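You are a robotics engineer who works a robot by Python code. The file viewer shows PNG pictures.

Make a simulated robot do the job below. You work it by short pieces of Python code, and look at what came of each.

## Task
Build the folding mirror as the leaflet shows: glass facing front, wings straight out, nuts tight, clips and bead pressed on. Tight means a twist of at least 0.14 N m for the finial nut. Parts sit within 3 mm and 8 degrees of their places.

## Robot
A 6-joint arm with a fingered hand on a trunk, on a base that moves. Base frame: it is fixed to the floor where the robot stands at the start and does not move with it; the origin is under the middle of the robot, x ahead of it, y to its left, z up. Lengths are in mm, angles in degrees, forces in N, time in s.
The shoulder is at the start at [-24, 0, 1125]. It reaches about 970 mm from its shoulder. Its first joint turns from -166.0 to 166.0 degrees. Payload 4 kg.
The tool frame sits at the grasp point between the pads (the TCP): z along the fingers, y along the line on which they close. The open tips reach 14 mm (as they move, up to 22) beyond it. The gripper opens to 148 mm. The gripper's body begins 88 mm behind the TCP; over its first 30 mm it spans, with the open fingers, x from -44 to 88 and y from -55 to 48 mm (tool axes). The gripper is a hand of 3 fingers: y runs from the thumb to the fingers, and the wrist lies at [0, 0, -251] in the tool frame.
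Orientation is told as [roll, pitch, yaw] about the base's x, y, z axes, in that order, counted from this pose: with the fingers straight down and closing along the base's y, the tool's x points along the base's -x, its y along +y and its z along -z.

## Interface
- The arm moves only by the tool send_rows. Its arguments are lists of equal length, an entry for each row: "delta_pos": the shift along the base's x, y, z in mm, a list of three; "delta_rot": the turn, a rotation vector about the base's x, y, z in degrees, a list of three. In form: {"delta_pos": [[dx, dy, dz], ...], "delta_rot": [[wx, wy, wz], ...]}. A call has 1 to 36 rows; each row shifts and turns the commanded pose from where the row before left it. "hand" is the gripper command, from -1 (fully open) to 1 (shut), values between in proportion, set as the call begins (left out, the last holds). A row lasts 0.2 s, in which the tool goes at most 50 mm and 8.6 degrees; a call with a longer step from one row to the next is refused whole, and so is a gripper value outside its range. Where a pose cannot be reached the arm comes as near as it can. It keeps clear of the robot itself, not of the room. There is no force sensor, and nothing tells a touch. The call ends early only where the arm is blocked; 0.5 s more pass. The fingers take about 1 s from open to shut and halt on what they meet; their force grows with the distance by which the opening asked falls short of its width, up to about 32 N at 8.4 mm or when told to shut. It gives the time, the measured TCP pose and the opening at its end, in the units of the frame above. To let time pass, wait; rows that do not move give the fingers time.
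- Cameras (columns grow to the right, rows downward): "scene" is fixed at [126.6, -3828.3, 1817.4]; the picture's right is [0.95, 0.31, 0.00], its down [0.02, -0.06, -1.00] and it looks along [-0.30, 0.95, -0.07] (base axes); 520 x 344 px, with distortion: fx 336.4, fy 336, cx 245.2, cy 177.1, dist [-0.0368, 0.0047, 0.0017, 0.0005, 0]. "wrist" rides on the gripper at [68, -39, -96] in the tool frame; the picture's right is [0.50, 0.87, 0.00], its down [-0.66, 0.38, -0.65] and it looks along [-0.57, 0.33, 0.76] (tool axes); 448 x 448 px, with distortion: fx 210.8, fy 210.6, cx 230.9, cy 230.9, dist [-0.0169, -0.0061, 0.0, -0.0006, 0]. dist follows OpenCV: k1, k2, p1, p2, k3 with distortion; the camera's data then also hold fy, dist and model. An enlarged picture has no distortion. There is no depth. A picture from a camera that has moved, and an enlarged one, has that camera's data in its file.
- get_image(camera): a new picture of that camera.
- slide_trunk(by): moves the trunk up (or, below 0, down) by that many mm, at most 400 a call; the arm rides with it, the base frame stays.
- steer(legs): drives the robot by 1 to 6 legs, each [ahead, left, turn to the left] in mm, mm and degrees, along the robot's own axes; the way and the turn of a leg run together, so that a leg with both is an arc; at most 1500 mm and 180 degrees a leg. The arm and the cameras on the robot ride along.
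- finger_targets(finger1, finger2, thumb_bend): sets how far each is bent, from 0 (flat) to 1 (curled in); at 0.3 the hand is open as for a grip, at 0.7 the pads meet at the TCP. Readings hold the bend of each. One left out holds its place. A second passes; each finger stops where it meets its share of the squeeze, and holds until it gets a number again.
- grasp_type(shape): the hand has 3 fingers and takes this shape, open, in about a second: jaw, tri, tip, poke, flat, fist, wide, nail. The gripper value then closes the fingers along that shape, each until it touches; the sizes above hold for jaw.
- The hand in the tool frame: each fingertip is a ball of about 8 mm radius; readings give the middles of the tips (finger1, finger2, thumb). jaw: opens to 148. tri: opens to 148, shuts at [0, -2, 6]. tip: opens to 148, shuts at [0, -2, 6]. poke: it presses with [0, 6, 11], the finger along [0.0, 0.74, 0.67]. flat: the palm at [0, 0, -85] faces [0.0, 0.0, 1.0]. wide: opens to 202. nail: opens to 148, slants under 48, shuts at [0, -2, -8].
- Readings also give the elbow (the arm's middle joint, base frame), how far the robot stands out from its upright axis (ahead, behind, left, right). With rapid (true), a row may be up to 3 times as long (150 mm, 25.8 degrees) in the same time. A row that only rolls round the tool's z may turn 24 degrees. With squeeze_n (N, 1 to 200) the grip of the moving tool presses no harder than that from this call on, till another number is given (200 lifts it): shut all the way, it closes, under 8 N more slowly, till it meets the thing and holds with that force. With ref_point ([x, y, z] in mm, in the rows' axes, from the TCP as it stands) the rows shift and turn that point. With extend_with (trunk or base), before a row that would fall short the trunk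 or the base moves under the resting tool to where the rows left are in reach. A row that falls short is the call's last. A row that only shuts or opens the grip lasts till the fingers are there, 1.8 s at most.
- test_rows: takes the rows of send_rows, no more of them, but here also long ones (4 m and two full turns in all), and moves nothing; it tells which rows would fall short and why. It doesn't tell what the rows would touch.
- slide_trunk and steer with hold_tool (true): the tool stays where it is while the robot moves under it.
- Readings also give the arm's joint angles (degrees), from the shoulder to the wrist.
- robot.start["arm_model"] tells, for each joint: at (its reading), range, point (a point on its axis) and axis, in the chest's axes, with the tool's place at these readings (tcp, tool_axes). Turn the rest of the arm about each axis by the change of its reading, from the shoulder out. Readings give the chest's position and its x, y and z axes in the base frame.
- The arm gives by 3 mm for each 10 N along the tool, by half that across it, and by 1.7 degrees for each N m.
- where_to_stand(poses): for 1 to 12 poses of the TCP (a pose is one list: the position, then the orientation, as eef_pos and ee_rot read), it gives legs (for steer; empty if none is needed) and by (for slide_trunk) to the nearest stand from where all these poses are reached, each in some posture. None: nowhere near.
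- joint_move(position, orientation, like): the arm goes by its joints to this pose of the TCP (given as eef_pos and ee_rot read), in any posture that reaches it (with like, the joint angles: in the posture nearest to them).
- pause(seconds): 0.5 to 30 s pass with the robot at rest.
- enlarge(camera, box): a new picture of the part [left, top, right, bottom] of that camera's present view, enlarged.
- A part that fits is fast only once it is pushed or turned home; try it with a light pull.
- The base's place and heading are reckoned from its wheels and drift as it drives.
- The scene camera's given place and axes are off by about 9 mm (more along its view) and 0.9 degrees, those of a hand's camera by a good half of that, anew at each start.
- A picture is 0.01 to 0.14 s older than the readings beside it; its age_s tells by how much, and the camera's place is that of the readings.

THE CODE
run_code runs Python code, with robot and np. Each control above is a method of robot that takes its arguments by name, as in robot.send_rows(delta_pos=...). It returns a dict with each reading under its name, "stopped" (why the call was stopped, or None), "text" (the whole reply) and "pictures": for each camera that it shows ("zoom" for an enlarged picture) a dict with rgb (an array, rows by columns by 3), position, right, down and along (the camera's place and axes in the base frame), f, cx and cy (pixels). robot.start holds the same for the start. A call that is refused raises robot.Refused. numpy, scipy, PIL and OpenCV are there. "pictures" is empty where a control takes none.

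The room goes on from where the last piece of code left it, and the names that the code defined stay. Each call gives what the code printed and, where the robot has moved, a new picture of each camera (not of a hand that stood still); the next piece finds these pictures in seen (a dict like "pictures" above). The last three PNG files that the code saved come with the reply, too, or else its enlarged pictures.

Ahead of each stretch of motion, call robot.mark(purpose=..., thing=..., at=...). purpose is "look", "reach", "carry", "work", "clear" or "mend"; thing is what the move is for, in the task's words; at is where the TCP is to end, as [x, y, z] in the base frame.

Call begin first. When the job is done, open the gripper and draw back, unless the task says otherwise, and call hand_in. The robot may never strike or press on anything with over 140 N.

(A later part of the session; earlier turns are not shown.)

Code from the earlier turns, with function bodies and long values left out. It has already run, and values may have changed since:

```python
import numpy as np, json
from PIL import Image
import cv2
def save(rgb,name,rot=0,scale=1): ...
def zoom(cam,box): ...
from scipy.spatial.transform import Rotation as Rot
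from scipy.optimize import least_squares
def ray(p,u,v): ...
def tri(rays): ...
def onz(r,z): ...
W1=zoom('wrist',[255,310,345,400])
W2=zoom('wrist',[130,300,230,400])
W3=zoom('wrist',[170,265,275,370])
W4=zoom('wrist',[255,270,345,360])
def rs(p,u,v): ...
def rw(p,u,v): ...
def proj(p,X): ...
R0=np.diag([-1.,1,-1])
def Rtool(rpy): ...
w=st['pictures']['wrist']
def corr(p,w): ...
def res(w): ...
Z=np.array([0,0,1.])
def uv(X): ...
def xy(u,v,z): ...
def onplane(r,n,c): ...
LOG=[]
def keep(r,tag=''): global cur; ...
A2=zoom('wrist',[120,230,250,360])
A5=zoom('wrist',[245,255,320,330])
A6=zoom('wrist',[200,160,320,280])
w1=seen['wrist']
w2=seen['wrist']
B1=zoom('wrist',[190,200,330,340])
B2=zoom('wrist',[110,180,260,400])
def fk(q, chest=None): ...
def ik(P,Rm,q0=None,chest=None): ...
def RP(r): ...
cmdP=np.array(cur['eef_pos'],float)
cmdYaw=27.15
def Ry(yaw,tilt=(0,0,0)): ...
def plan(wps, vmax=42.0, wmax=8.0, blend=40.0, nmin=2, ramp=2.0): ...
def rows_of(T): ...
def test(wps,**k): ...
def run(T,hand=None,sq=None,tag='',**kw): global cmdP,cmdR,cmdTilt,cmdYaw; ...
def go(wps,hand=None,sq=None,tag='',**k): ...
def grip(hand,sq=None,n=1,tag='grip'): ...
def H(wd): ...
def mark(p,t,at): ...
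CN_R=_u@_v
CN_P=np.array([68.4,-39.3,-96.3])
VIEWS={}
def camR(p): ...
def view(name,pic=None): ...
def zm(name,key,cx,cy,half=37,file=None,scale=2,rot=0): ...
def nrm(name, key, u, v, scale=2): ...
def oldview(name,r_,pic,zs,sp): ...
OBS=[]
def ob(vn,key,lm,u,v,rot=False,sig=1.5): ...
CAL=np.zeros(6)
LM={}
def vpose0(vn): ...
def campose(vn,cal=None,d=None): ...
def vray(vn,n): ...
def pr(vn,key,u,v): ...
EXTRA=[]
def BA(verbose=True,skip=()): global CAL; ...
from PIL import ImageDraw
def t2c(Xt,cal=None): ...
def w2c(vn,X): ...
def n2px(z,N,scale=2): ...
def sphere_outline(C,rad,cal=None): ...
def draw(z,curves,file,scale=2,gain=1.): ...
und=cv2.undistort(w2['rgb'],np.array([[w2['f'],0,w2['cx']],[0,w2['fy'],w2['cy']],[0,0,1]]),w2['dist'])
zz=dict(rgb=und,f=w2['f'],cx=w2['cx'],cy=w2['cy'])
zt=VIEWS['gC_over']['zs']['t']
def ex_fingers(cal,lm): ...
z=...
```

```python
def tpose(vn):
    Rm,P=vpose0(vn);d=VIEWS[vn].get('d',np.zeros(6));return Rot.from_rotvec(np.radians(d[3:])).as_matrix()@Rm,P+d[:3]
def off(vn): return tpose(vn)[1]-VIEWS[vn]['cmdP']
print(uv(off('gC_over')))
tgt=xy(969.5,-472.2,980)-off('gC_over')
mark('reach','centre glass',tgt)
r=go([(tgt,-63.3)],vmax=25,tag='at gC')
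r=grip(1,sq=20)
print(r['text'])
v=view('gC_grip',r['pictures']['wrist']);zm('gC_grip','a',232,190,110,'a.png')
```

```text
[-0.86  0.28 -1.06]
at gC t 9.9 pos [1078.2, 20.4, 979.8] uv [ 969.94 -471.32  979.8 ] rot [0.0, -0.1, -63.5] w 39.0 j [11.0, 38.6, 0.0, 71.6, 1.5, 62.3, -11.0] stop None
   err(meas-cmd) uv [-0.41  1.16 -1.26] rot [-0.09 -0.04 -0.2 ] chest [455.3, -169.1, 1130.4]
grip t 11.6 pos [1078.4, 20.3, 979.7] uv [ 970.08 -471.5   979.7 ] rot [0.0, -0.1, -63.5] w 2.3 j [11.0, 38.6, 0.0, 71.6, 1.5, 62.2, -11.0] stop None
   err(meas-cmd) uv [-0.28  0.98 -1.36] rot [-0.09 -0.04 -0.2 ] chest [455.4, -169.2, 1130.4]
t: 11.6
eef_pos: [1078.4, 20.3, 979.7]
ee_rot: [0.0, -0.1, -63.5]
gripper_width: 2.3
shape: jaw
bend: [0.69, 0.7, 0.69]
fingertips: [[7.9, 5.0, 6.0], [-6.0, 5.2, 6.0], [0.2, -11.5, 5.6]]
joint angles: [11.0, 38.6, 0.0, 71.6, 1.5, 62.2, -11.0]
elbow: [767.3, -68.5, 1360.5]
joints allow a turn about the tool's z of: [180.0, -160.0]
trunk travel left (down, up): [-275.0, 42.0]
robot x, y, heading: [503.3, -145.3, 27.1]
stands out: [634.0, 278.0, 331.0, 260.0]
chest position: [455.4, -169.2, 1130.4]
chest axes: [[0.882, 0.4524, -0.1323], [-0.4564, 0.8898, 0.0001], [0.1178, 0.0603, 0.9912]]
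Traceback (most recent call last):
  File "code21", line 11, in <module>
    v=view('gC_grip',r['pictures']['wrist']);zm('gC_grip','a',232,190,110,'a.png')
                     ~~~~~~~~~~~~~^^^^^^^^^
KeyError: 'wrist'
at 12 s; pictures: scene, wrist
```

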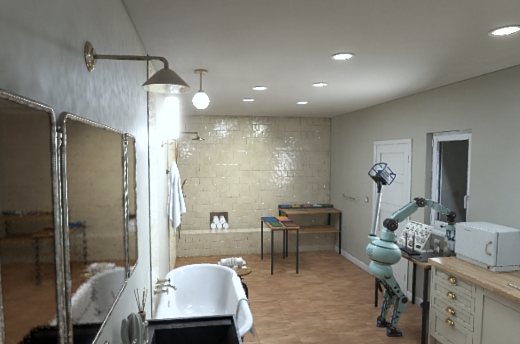

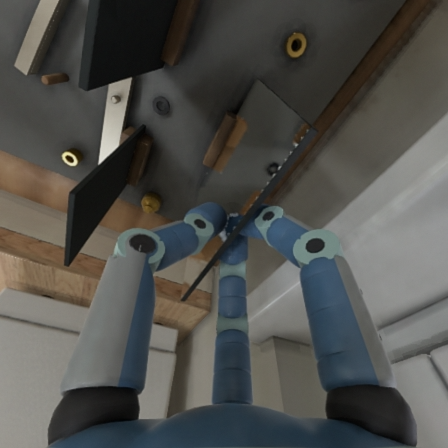

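```python
v=view('gC_grip');zm('gC_grip','a',240,190,120,'a.png');zm('gC_grip','b',110,130,110,'b.png');zm('gC_grip','c',285,90,65,'c.png')
```

```text
at 12 s; pictures: a.png, b.png, c.png
```

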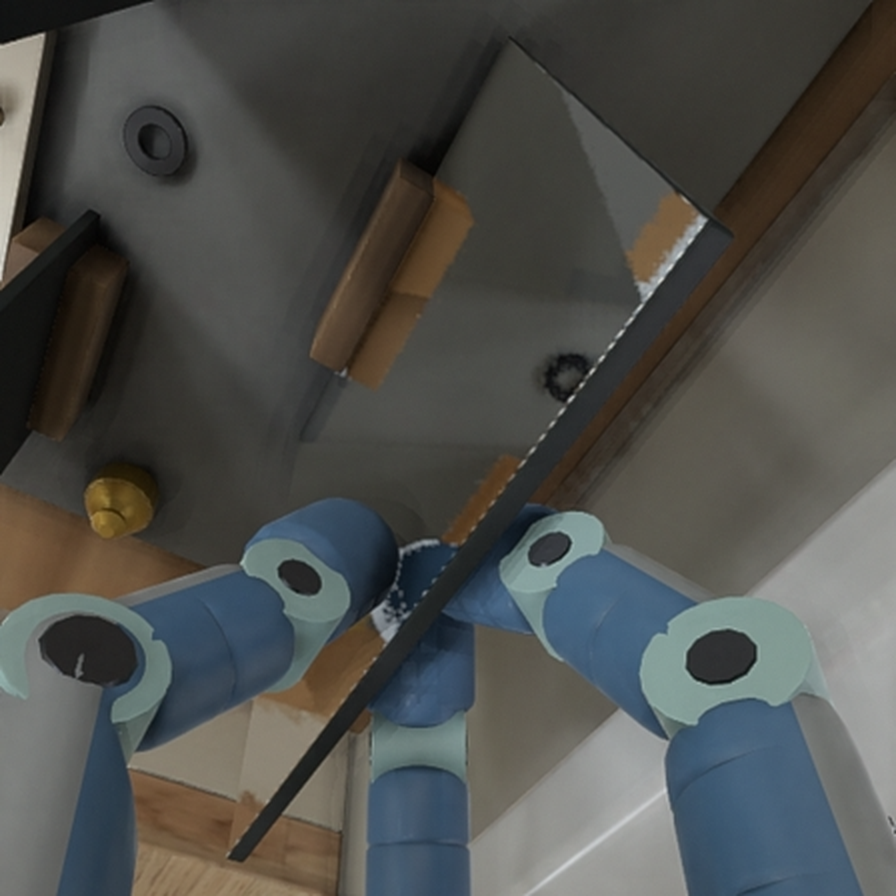

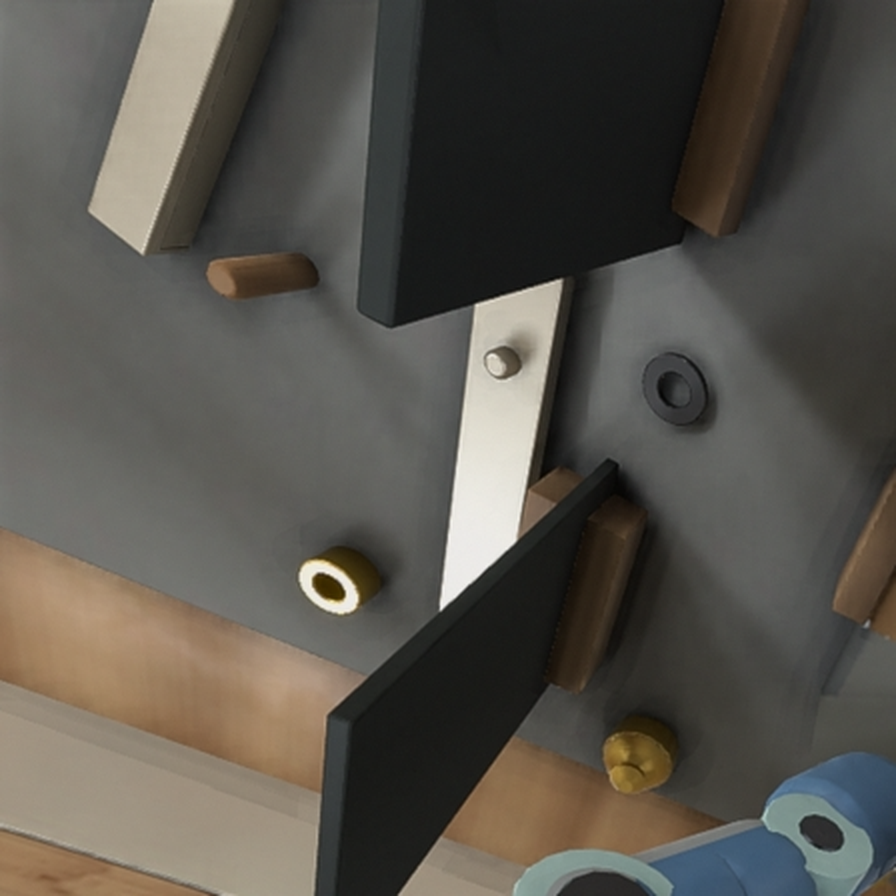

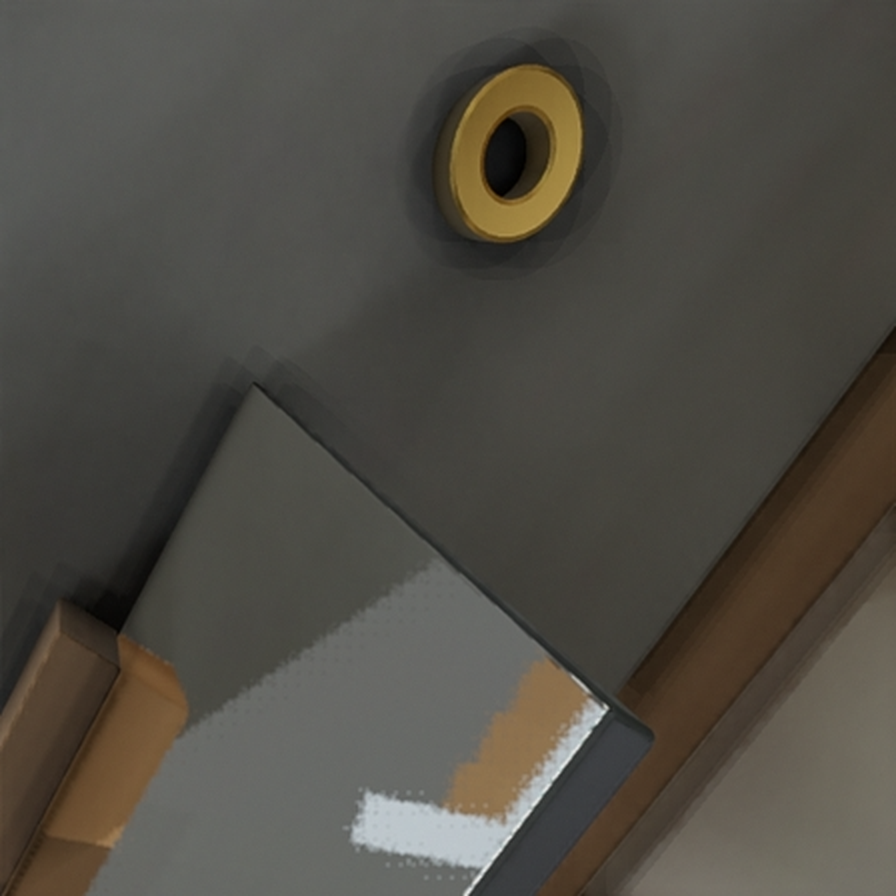

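```python
for a in [('a','gC_TLg',708,217),('a','wa1',155,141),('b','sp2',329,586),('b','barpin',497,363),('b','clip1_b',89,211),('b','clip1_c',145,253),('b','gA_TR',359,311),('b','gB_TL',329,714),('c','sp3',517,153),('b','fin1',625,778)]:
    ob('gC_grip',*a,sig=2)
ob('gC_over','c','sp3',383,341);ob('gC_over','b','fin1',604,797);ob('w2','B2','fin1',555,661,rot=True,sig=3)
BA()
def inhand(vn,key,u,v,axis,val):
    Rc=Rot.from_rotvec(np.radians(CAL[3:])).as_matrix()@CN_R;o=CN_P+CAL[:3];d=Rc@np.r_[nrm(vn,key,u,v),1];return o+d*(val-o[axis])/d[axis]
for n,k,u,v in[('TL f','a',708,217),('TL b','a',733,235),('TR f','a',227,858),('TR b','a',243,861)]: print(n,inhand('gC_grip',k,u,v,2,-11.5))
print('BL',inhand('gC_grip','c',254,383,2,165.5))
mid=xy(935,-468,1225)
test([(cmdP+[0,0,60],None),(xy(965,-472,1180),-55),(mid,35)])
mark('carry','centre glass',xy(622,-315,1215))
r=go([(cmdP+[0,0,60],None),(xy(965,-472,1180),-55),(mid,35)],vmax=35,tag='lift gC')
v=view('mid1')
```

```text
CAL [ 4.07 -2.09 -0.2  -0.08  0.38  0.42] sd [0.58 0.62 1.17 0.13 0.16 0.17] cost 20.719894696160004 n 61
  outlier w1 clip1_b [2.74 0.34]
  outlier w1 gC_BL [3.41 0.62]
  gC_grip [-0.17 -0.03  0.09 -0.01  0.01  0.02]
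  gC_over [ 0.05  0.11  0.05 -0.   -0.03 -0.03]
  w0 [-0.9   2.81 -0.32 -0.02  0.05  0.11]
  w1 [-0.38 -0.31  0.53  0.32  0.17  0.29]
  w2 [ 0.13 -0.09 -0.15 -0.04  0.03 -0.07]
  gC_TR [ 964.46 -541.65  991.16] [0.72 0.6  1.39]
  gC_TL [ 965.24 -403.07  990.67] [0.85 0.57 1.54]
  gB_TL [ 875.05 -502.5   965.53] [0.57 0.56 1.26]
  gB_TR [ 875.26 -579.74  965.97] [1.55 0.92 1.54]
  wa1 [ 884.94 -473.58  817.47] [0.72 0.73 1.6 ]
  barL [ 840.75 -399.63  825.  ] [1.22 1.31 1.72]
  sp2 [ 806.12 -578.47  827.51] [0.65 0.71 1.6 ]
  barpin [ 844.13 -486.76  831.15] [0.69 0.72 1.5 ]
  clip1_b [ 752.1  -502.71  829.23] [0.78 0.86 1.5 ]
  clip1_c [ 762.9  -505.63  828.88] [0.75 0.83 1.51]
  gA_TL [ 874.66 -363.81  966.09] [1.31 1.41 1.45]
  gA_TR [ 876.1  -440.68  966.6 ] [0.68 0.58 1.32]
  matFR [1042.24 -621.51  813.14] [1.37 0.96 2.26]
  postR [ 609.78 -401.89 1041.49] [1.31 2.25 1.64]
  barR [ 844.5  -574.11  824.97] [1.48 0.95 1.93]
  gC_BL [ 963.28 -403.58  813.05] [0.98 1.01 1.97]
  sp3 [ 977.3  -364.94  829.58] [ 1.5   2.13 10.59]
  fin1 [ 910.02 -596.3   840.51] [0.78 1.15 2.17]
TL f [ 69.11  -4.46 -11.5 ]
TL b [ 69.1   -0.99 -11.5 ]
TR f [-68.22  -4.33 -11.5 ]
TR b [-67.69  -1.09 -11.5 ]
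BL [ 69.13  -7.54 165.5 ]
18 rows: every row is in reach
fingertips at the last pose, as now bent (base frame): [[1035.0, 6.0, 1219.0], [1046.0, 14.0, 1219.0], [1051.0, -2.0, 1219.0]]
lift gC t 15.8 pos [1045.7, 5.9, 1224.3] uv [ 934.4  -469.48 1224.3 ] rot [-0.1, -0.1, 34.9] w 1.0 j [12.1, 26.8, 0.0, 51.8, 1.6, 93.8, -109.6] stop None
   err(meas-cmd) uv [-0.6  -1.48 -0.7 ] rot [-0.02 -0.14 -0.1 ] chest [455.5, -169.2, 1130.4]
at 16 s; pictures: scene, wrist
```

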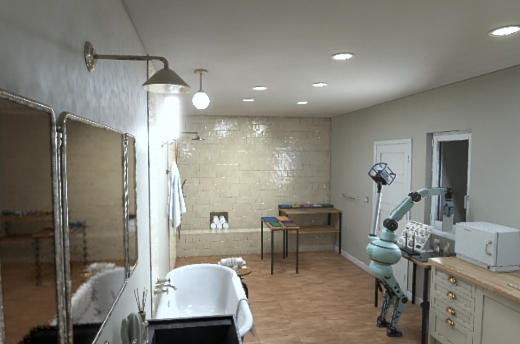

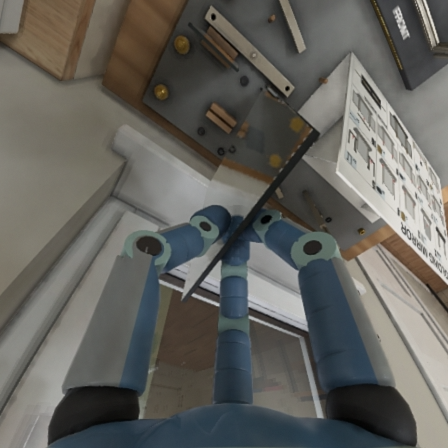

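```python
zm('mid1','a',325,205,48,'a.png');zm('mid1','b',225,110,70,'b.png');zm('mid1','c',240,190,120,'c.png')
print(cur['fingertips'])
```

```text
[[6.1, 6.0, 4.5], [-4.5, 5.5, 4.6], [-0.5, -8.7, 6.0]]
at 16 s; pictures: a.png, b.png, c.png
```

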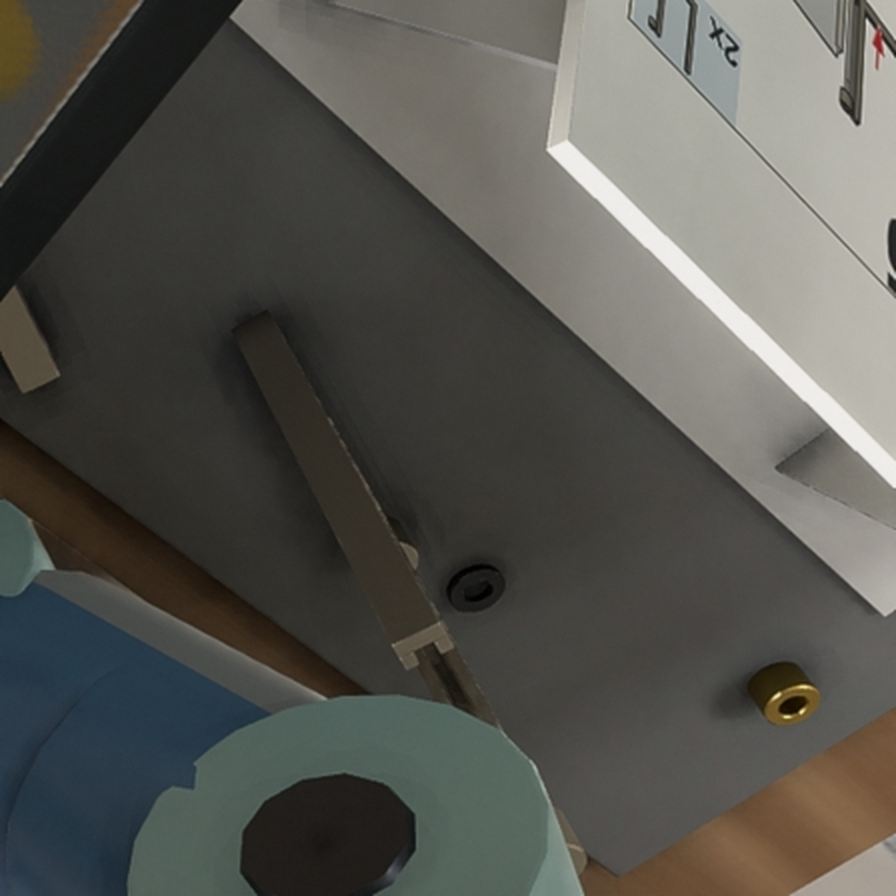

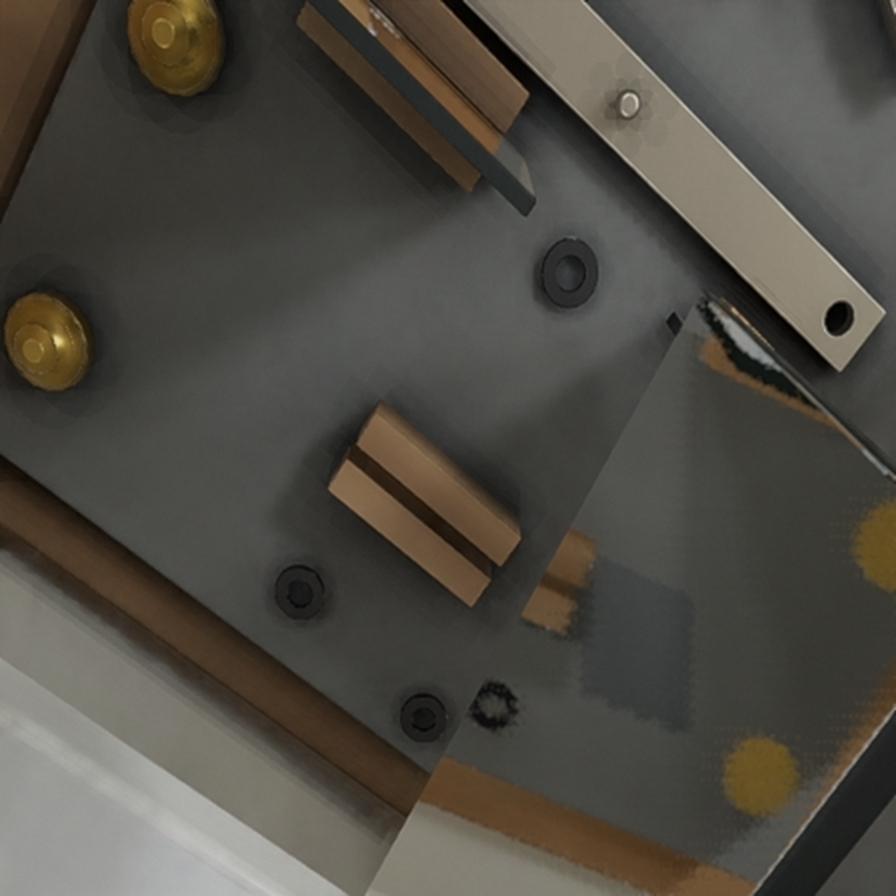

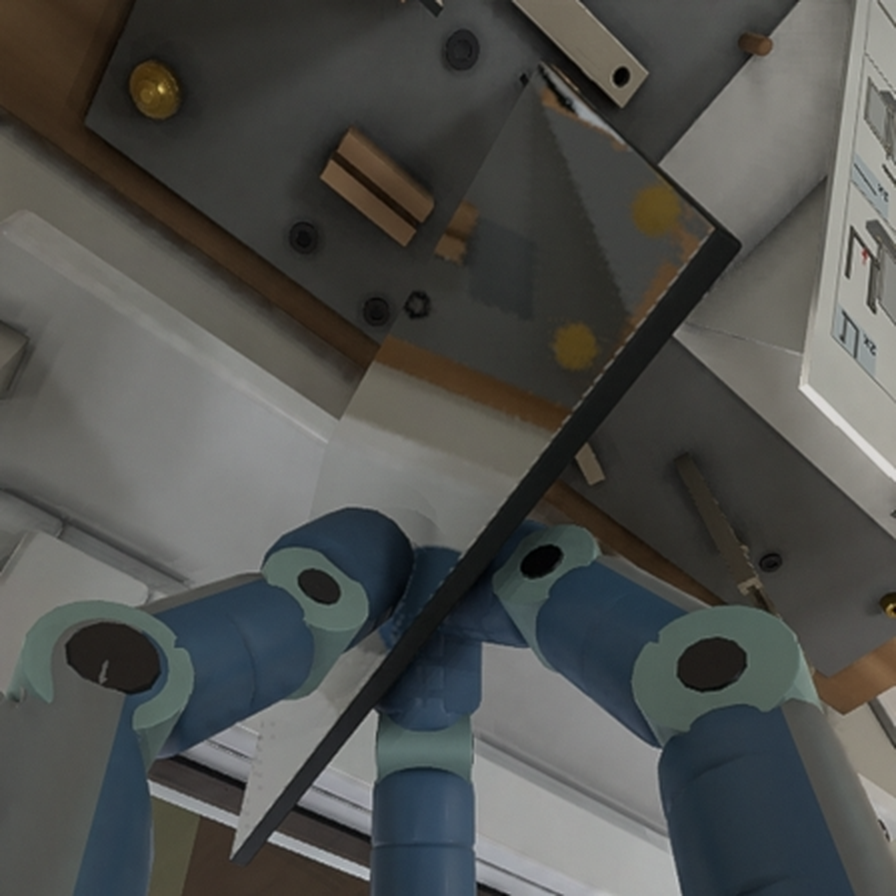

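```python
for a in [('b','wa1',569,272),('b','barpin',627,104),('b','barL',839,318),('b','fin1',163,37),('b','fin2',35,350),('b','wa2',423,716),('b','wa3',299,591),('b','gB_TL',536,203),('c','matFR',85,124)]:
    ob('mid1',*a,sig=2)
ob('gC_over','c','wa2',363,816);ob('gC_over','a','wa3',499,436,sig=3);ob('w2','B2','fin2',597,560,rot=True,sig=3)
BA()
for n,k,u,v,z in[('wing2 outer foot','a',252,320,813),('wing2 outer top','a',420,642,966),('wing2 low knuckle','a',400,555,829),('wing2 top knuckle','a',565,860,966),('wa4','a',477,590,817),('sp4','a',792,703,828),('clip2 end','a',42,385,829),('leaf TR','a',552,150,1075),('leaf foot far L','a',886,614,815),('leaf foot far R','c',660,162,815),('mat FL','a',620,875,813)]:
    print(n,uv(onz(pr('mid1',k,u,v),z)))
for n,k,u,v in[('TL f','c',715,226),('TL b','c',741,243),('TR f','c',231,860),('TR b','c',247,865)]: print(n,inhand('mid1',k,u,v,2,-11.5))
print('BL',inhand('mid1','c',540,63,2,165.5))
```

```text
CAL [ 4.82 -3.06 -1.68 -0.11  0.45  0.23] sd [0.55 0.55 1.16 0.09 0.1  0.14] cost 30.73492781279463 n 73
  outlier w1 clip1_b [2.65 0.27]
  outlier w1 gC_BL [3.25 0.69]
  gC_grip [-0.16  0.12 -0.01 -0.01 -0.01  0.03]
  gC_over [ 0.06  0.2  -0.03 -0.01 -0.03 -0.02]
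  mid1 [-0.05 -0.5   0.03 -0.06  0.02 -0.02]
  w0 [-2.87  2.46  0.11 -0.08 -0.01  0.01]
  w1 [-0.41 -0.42  1.11  0.3   0.15  0.32]
  w2 [ 0.16  0.12 -0.01  0.01 -0.01 -0.04]
  gC_TR [ 964.15 -540.65  992.39] [0.65 0.55 1.32]
  gC_TL [ 964.46 -401.94  991.91] [0.73 0.49 1.55]
  gB_TL [ 874.66 -501.32  966.92] [0.48 0.47 1.21]
  gB_TR [ 875.13 -579.15  967.11] [1.52 0.91 1.44]
  wa1 [ 884.36 -472.72  818.22] [0.56 0.54 1.44]
  barL [ 840.83 -398.24  825.13] [0.76 0.77 1.45]
  sp2 [ 805.83 -578.03  828.22] [0.6  0.66 1.36]
  barpin [ 843.58 -486.06  831.92] [0.56 0.55 1.35]
  clip1_b [ 751.47 -502.3   829.98] [0.68 0.71 1.33]
  clip1_c [ 762.31 -505.19  829.63] [0.65 0.69 1.34]
  gA_TL [ 874.09 -362.5   967.14] [1.15 1.32 1.46]
  gA_TR [ 875.4  -439.85  967.87] [0.58 0.54 1.31]
  matFR [1042.11 -620.15  814.01] [1.11 0.81 1.91]
  postR [ 609.   -401.13 1042.78] [1.24 2.19 1.63]
  barR [ 844.26 -573.55  825.7 ] [1.45 0.92 1.75]
  gC_BL [ 962.61 -402.29  813.9 ] [0.78 0.74 1.79]
  sp3 [ 976.37 -363.68  831.48] [ 1.34  2.01 10.5 ]
  fin1 [ 910.4  -596.35  840.53] [0.66 0.76 1.82]
  fin2 [ 999.55 -593.44  841.35] [1.26 0.77 3.06]
  wa2 [1025.65 -427.76  817.09] [1.2  0.71 3.76]
  wa3 [1016.67 -489.58  815.72] [1.32 0.81 3.94]
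wing2 outer foot [ 974.38 -182.1   813.  ]
wing2 outer top [ 974.79 -183.21  966.  ]
wing2 low knuckle [997.6  -88.35 829.  ]
wing2 top knuckle [997.37 -90.73 966.  ]
wa4 [994.18 -45.6  817.  ]
sp4 [955.48  70.69 828.  ]
clip2 end [1023.35 -225.02  829.  ]
leaf TR [ 877.48 -344.6  1075.  ]
leaf foot far L [917.02  74.31 815.  ]
leaf foot far R [ 855.03 -346.76  815.  ]
mat FL [1044.94  117.61  813.  ]
TL f [ 69.73  -3.46 -11.5 ]
TL b [ 69.86   0.13 -11.5 ]
TR f [-69.77  -3.22 -11.5 ]
TR b [-69.96   0.37 -11.5 ]
BL [ 69.71   2.66 165.5 ]
at 16 s; pictures: none, as the robot has not moved
```

```python
tgt=xy(621,-315,1222)
wp=[(xy(780,-450,1228),70),(tgt,109)]
test(wp)
r=go(wp,vmax=35,blend=100,tag='over base')
v=view('base1')
zm('base1','a',262,85,45,'a.png');zm('base1','b',205,195,40,'b.png');zm('base1','c',240,190,120,'c.png')
print(cur['fingertips'])
```

```text
12 rows: every row is in reach
fingertips at the last pose, as now bent (base frame): [[692.0, -7.0, 1217.0], [689.0, 3.0, 1217.0], [703.0, 3.0, 1216.0]]
over base t 18.8 pos [694.7, -1.1, 1223.1] uv [ 618.48 -316.37 1223.1 ] rot [0.1, 0.2, 109.1] w 1.1 j [-10.9, -26.3, 0.0, 118.1, -1.5, 80.9, -161.0] stop None
   err(meas-cmd) uv [-2.52 -1.37  1.1 ] rot [-0.22  0.03  0.1 ] chest [455.3, -169.1, 1130.4]
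[[6.1, 6.0, 4.5], [-5.5, 6.1, 5.0], [-0.5, -8.7, 6.0]]
at 19 s; pictures: scene, wrist, a.png, b.png, c.png
```

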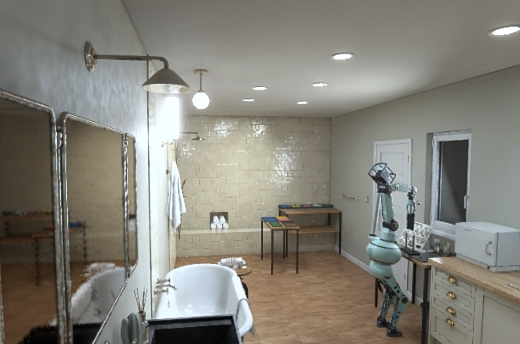

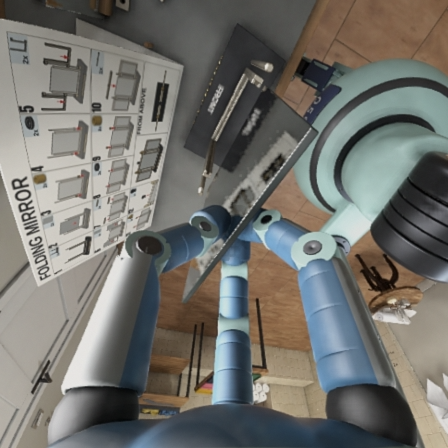

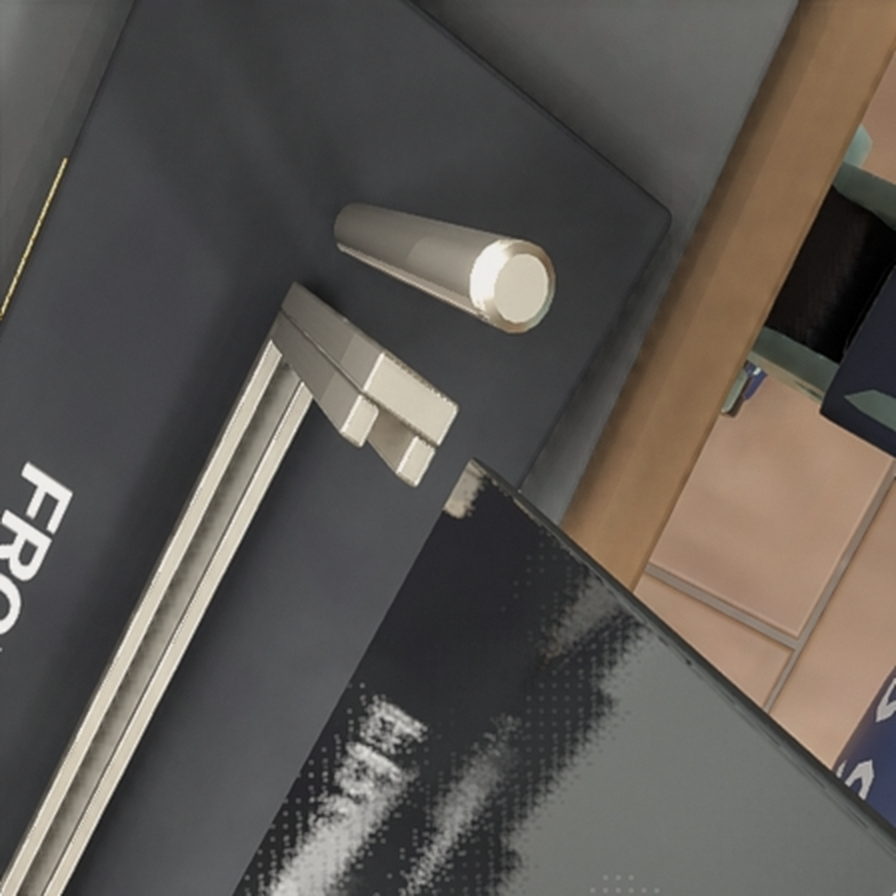

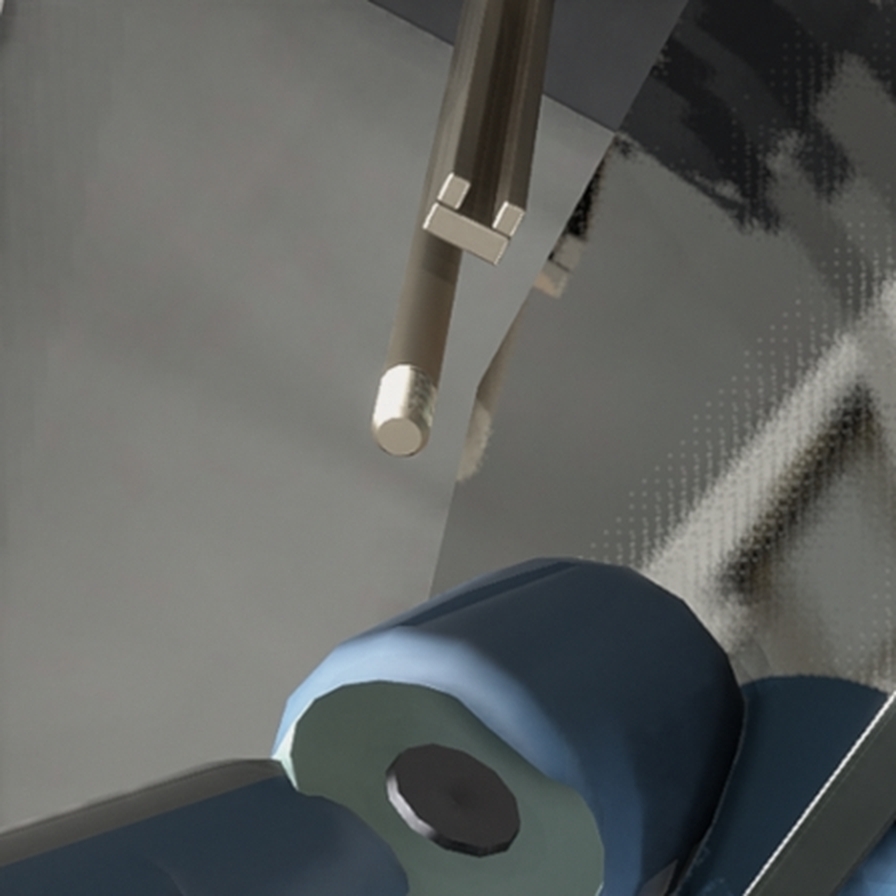

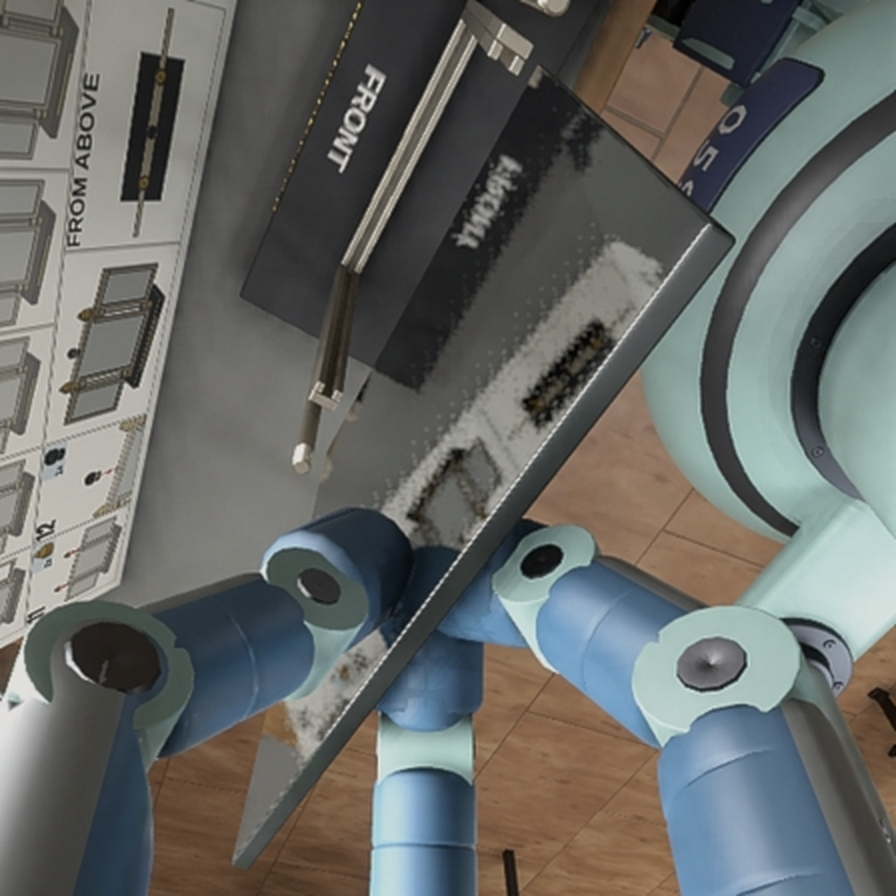

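```python
ob('base1','a','postR',521,287);ob('base1','b','postL',399,436);ob('w0','W1','postL',871,81,rot=True,sig=2)
ob('base1','a','chR_NO',459,406);ob('w0','W2','chR_NO',399,263,rot=True,sig=2);ob('w1','A5','chR_NO',68,346,rot=True,sig=3)
ob('base1','a','baseNR',671,213,sig=3);ob('w1','A6','baseNR',232,652,rot=True,sig=3);ob('w0','W3','baseNR',808,675,rot=True,sig=3)
ob('base1','c','baseFL',240,296,sig=2);ob('w0','W3','baseFL',163,460,rot=True,sig=3)
BA(False)
for k in('postR','postL','chR_NO','baseNR','baseFL'):print(k,uv(LM[k]))
zc=LM['chR_NO'][2]
for n,k,u,v in[('R web a','a',378,404),('R web b','a',416,432),('R mouth a','a',358,446),('R mouth b','a',396,473),('R outer a','a',385,353),('R outer b','a',459,406),('L web a','b',457,211),('L web b','b',493,229),('L mouth a','b',470,182),('L mouth b','b',507,201),('L outer a','b',423,227),('L outer b','b',498,264)]:
    print(n,uv(onz(pr('base1',k,u,v),zc)))
zp=LM['postR'][2]
print('postL',uv(onz(pr('base1','b',399,436),zp)),'postR',uv(onz(pr('base1','a',521,287),zp)),'postR foot',uv(onz(pr('base1','a',354,227),832)))
def pnp(N,Xm,x0,prior=None):
    def f(x):
        X=Rot.from_rotvec(np.radians(x[3:6])).apply(Xm)+x[:3];e=(t2c(X)-N).ravel()*1000
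        return e if prior is None else np.r_[e,prior(x)]
    s=least_squares(f,x0);return s.x,s.fun
N=np.array([nrm('base1','c',710,223),nrm('base1','c',233,862),nrm('base1','a',472,459),nrm('base1','b',478,385)])
for Hh in(176,177,178):
  Xm=np.array([[69.5,0,0],[-69.5,0,0],[69.5,0,Hh],[-69.5,0,Hh]])
  x,e=pnp(N,Xm,np.array([0,-3,-11,0,0,0.]));print(x,e)
  Xt=Rot.from_rotvec(np.radians(x[3:6])).apply(Xm)+x[:3];Rm,Pp=tpose('base1');print([uv(Pp+Rm@q) for q in Xt])
```

```text
CAL [ 5.64 -3.67 -2.85 -0.17  0.45  0.2 ] sd [0.46 0.49 1.19 0.09 0.08 0.13] cost 38.767979301060805 n 84
  outlier w1 gC_BL [3.82 0.65]
postR [ 605.74 -401.2  1044.1 ]
postL [ 629.69 -226.83 1043.8 ]
chR_NO [ 601.54 -388.42 1010.05]
baseNR [ 550.93 -425.89  835.04]
baseFL [ 684.54 -202.01  833.26]
R web a [ 611.3  -384.79 1010.05]
R web b [ 605.5  -383.99 1010.05]
R mouth a [ 611.75 -379.9  1010.05]
R mouth b [ 605.93 -379.15 1010.05]
R outer a [ 612.79 -389.78 1010.05]
R outer b [ 601.66 -388.44 1010.05]
L web a [ 629.97 -244.62 1010.05]
L web b [ 624.38 -243.89 1010.05]
L mouth a [ 629.59 -249.46 1010.05]
L mouth b [ 623.86 -248.68 1010.05]
L outer a [ 633.74 -240.5  1010.05]
L outer b [ 622.02 -239.   1010.05]
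postL [ 629.71 -226.99 1044.1 ] postR [ 605.63 -401.17 1044.1 ] postR foot [ 605.32 -401.67  832.  ]
[  1.04  -4.01 -13.09  -2.18  -0.18  -0.58] [ 0.05  0.01 -0.1   0.02 -0.21  0.09  0.27 -0.18]
[array([ 613.07, -386.86, 1237.03]), array([ 630.71, -248.98, 1237.07]), array([ 606.21, -385.93, 1061.17]), array([ 623.84, -248.05, 1061.21])]
[  1.04  -4.   -13.1   -2.22  -0.23  -0.57] [ 0.09 -0.06 -0.18  0.34 -0.56  0.6   0.76 -1.22]
[array([ 613.05, -386.86, 1236.99]), array([ 630.71, -248.99, 1237.13]), array([ 606.06, -385.78, 1060.13]), array([ 623.72, -247.91, 1060.27])]
[  1.05  -4.   -13.1   -2.25  -0.27  -0.56] [ 0.13 -0.13 -0.27  0.65 -0.91  1.11  1.25 -2.26]
[array([ 613.04, -386.86, 1236.95]), array([ 630.72, -248.99, 1237.19]), array([ 605.91, -385.64, 1059.09]), array([ 623.59, -247.77, 1059.33])]
at 19 s; pictures: none, as the robot has not moved
```

```python
def decomp(Rm,yaw0):
    z=Rm[:,2];ax=np.cross([0,0,-1.],z);s=np.linalg.norm(ax);t=ax/s*np.arcsin(min(1,s)) if s>1e-9 else np.zeros(3)
    Rr=Rot.from_rotvec(-t).as_matrix()@Rm@R0.T;y=np.degrees(np.arctan2(Rr[1,0],Rr[0,0]));y+=360*np.round((yaw0-y)/360)
    return y,np.degrees(t)
def aim(vn,pt,target,dR=np.eye(3)):
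    Rm,Pp=tpose(vn);v=VIEWS[vn];Pn=target-dR@Rm@pt
    y,t=decomp(dR@v['cmdR'],cmdYaw);return (v['cmdP']+Pn-Pp,y,t)
BANG=np.radians(27-7.75);BN=np.array([np.cos(BANG),np.sin(BANG),0]);BT=np.array([-np.sin(BANG),np.cos(BANG),0])
BC=xy(617.8,-314.3,0)
def glass_pose(vn,N,W,Hh,x0=np.array([0,-3,-11,0,0,0.]),idx=[0,1,2,3]):
    Xm=np.array([[W/2,0,0],[-W/2,0,0],[W/2,0,Hh],[-W/2,0,Hh]])
    x,e=pnp(N,Xm[idx],x0);Rg=Rot.from_rotvec(np.radians(x[3:6])).as_matrix()
    bot=x[:3]+Rg@np.array([0,1.75,Hh]);print('glass in hand',x,'res',e);return Rg,bot
Rg,bot=glass_pose('base1',N,139,176)
Rm,Pp=tpose('base1')
Rw=np.array([-BT,-BN,-Z]).T
dR=Rw@(Rm@Rg).T;print(np.degrees(Rot.from_matrix(dR).as_rotvec()))
wp=aim('base1',bot,BC+Z*1017,dR);print(uv(wp[0]),wp[1:])
mark('carry','centre glass',wp[0])
r=go([wp],vmax=20,tag='glass at mouth')
v=view('base2')
zm('base2','a',262,85,37,'a.png');zm('base2','b',210,180,37,'b.png');zm('base2','c',240,190,120,'c.png')
```

```text
glass in hand [  1.04  -4.01 -13.09  -2.18  -0.18  -0.58] res [ 0.05  0.01 -0.1   0.02 -0.21  0.09  0.27 -0.18]
[ 0.74 -2.13 -0.46]
[ 619.17 -311.66 1177.8 ] (np.float64(108.53802590566264), array([ 0.73, -2.13,  0.  ]))
glass at mouth t 20.1 pos [692.1, 0.6, 1176.6] uv [ 616.94 -313.67 1176.6 ] rot [-2.1, 0.1, 108.6] w 1.1 j [-12.6, -26.9, 0.0, 126.2, -2.6, 71.5, -158.3] stop None
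   err(meas-cmd) uv [-2.23 -2.01 -1.2 ] rot [-0.16  0.11  0.06] chest [455.4, -169.1, 1130.4]
at 20 s; pictures: scene, wrist, a.png, b.png, c.png
```

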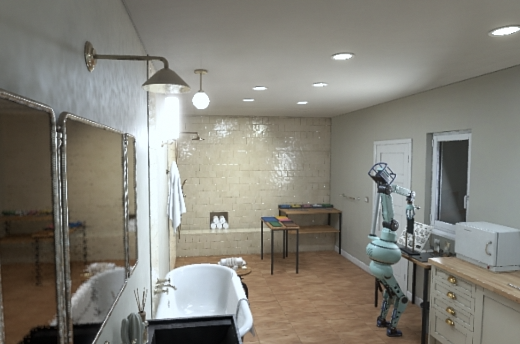

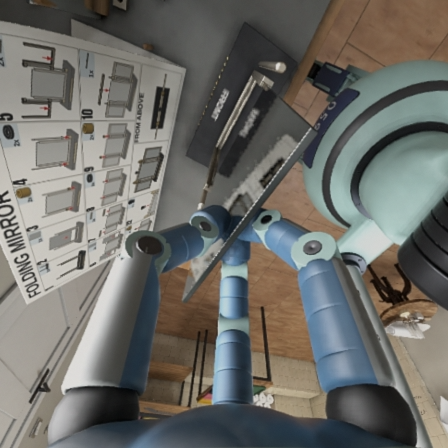

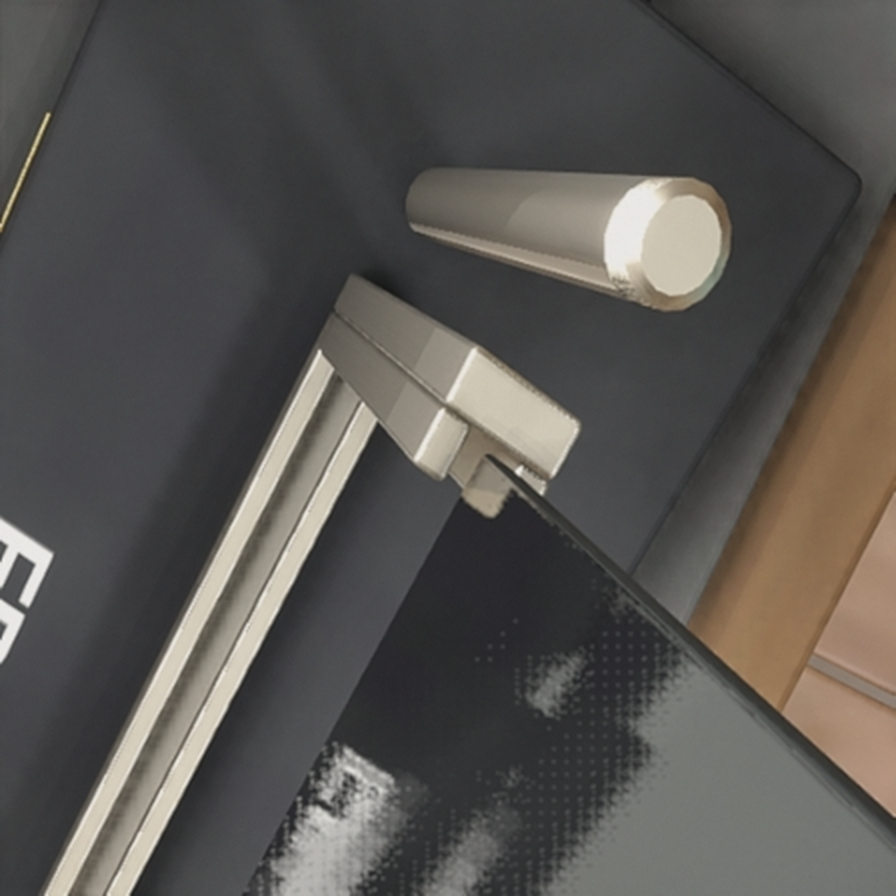

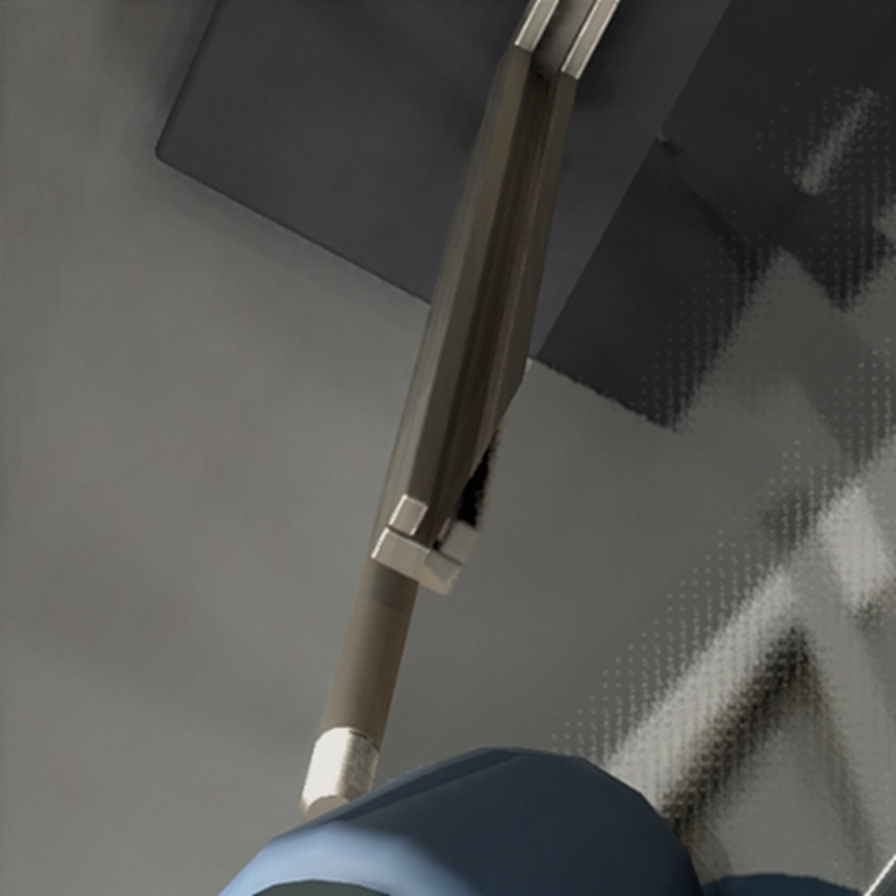

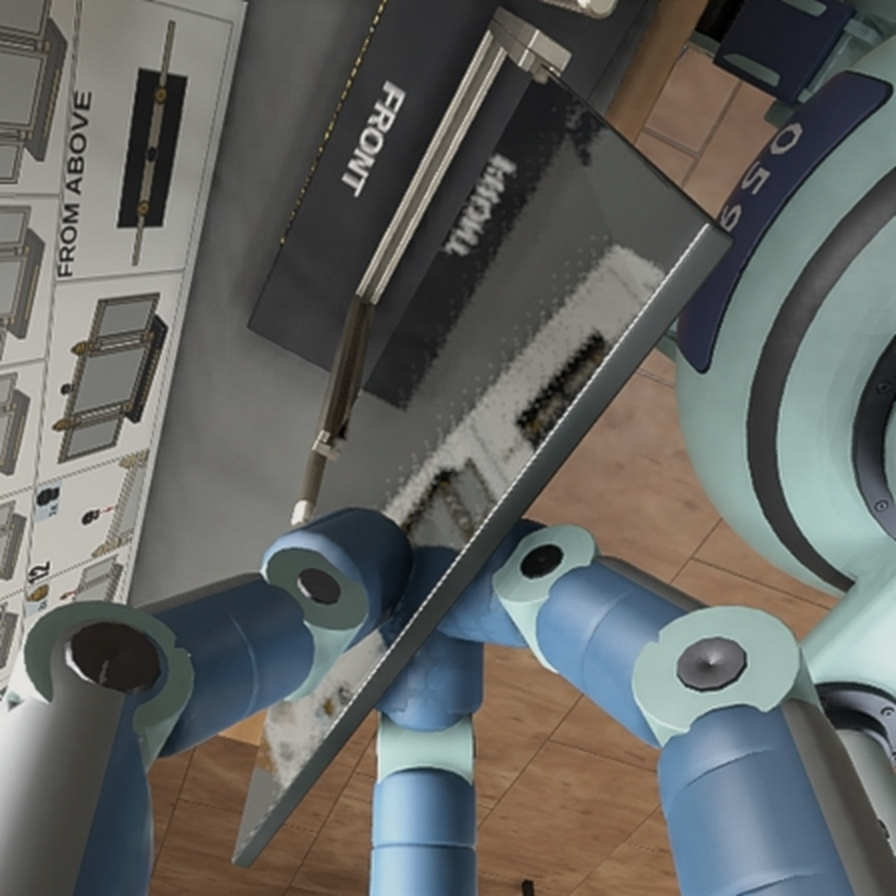

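```python
ob('base2','a','postR',682,243);ob('base2','a','chR_NO',581,423);ob('base2','a','chR_FO',474,347);ob('base1','a','chR_FO',385,353)
ob('base2','a','baseNR',862,181,sig=3);ob('base2','b','baseFL',156,156,sig=3);ob('base2','b','chL_FO',371,557);ob('base1','b','chL_FO',423,227)
ob('base2','b','chL_lip',405,495);ob('base1','b','chL_lip',452,174);ob('base2','a','chR_lip',415,461);ob('base1','a','chR_lip',339,433)
BA(False)
for k in('postR','postL','chR_NO','chR_FO','chL_FO','chL_lip','chR_lip'):print(k,uv(LM[k]))
def bf(X): return np.array([(X-BC)@BN,(X-BC)@BT,X[2]])
zc=1010
for n,k,u,v in[('R web a','a',468,423),('R web b','a',521,464),('R mouth a','a',441,480),('R outer a','a',474,347),('R outer b','a',581,423),('L web a','b',412,536),('L mouth a','b',427,504),('L outer a','b',371,557)]:
    print(n,bf(onz(pr('base2',k,u,v),zc)))
N=np.array([nrm('base2','c',710,223),nrm('base2','c',233,862),nrm('base2','a',487,455),nrm('base2','b',424,563)])
Rg,bot=glass_pose('base2',N,139,176);Rm,Pp=tpose('base2')
for s in(1,-1):print('corner',bf(Pp+Rm@(bot+Rg@[s*69.5,0,0])),'top',bf(Pp+Rm@(bot+Rg@[s*69.5,0,-176])))
```

```text
CAL [ 5.45 -3.54 -2.69 -0.15  0.46  0.2 ] sd [0.45 0.48 1.16 0.09 0.08 0.13] cost 44.7611524466564 n 96
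  outlier w1 gC_BL [3.91 0.64]
postR [ 606.15 -401.38 1043.91]
postL [ 630.27 -227.   1043.55]
chR_NO [ 602.24 -388.53 1009.76]
chR_FO [ 614.02 -389.93 1013.49]
chL_FO [ 634.14 -238.69 1005.82]
chL_lip [ 632.72 -247.86 1005.54]
chR_lip [ 616.22 -381.   1021.25]
R web a [   3.48  -70.7  1010.  ]
R web b [  -2.41  -70.56 1010.  ]
R mouth a [   3.17  -66.05 1010.  ]
R outer a [   6.16  -75.45 1010.  ]
R outer b [  -5.29  -75.63 1010.  ]
L web a [   3.43   69.91 1010.  ]
L mouth a [   3.67   65.3  1010.  ]
L outer a [   6.47   74.82 1010.  ]
glass in hand [  0.88  -4.01 -13.12  -2.35  -0.04  -0.63] res [ 0.15 -0.02 -0.28  0.24 -0.69  0.5   0.92 -1.03]
corner [  -0.37  -69.52 1014.84] top [   0.58  -69.2  1190.84]
corner [  -0.51   69.48 1014.59] top [   0.44   69.8  1190.59]
at 20 s; pictures: none, as the robot has not moved
```

```python
BC=BC+0.5*BN-0.35*BT
dR=Rw@(Rm@Rg).T;print(np.degrees(Rot.from_matrix(dR).as_rotvec()))
w1_=aim('base2',bot,BC+Z*1013.5,dR);w2_=aim('base2',bot,BC+Z*985,dR);w3_=aim('base2',bot,BC+Z*836,dR)
test([w1_,w2_,w3_])
mark('carry','centre glass',w3_[0])
T=np.vstack([plan([w1_],nmin=1,ramp=.5),np.array([np.r_[w1_[0]-Z*d,w1_[1],w1_[2]] for d in(2,5,9,15,22,28.5)])])
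r=run(T,tag='glass entering')
v=view('base3')
zm('base3','a',268,80,37,'a.png');zm('base3','b',210,180,37,'b.png');zm('base3','c',240,190,120,'c.png')
```

```text
[ 0.2  -0.26 -0.06]
7 rows: every row is in reach
fingertips at the last pose, as now bent (base frame): [[689.0, -5.0, 994.0], [685.0, 5.0, 994.0], [700.0, 5.0, 994.0]]
glass entering t 22.0 pos [692.5, 7.2, 1157.7] uv [ 620.29 -307.97 1157.7 ] rot [-3.0, -0.4, 108.4] w 3.4 j [-13.0, -26.4, 0.0, 129.2, -2.6, 66.8, -157.4] stop None
   err(meas-cmd) uv [1.15 4.31 9.62] rot [ 0.4  -0.32 -0.08] chest [455.0, -168.4, 1129.2]
at 22 s; pictures: scene, wrist, a.png, b.png, c.png
```

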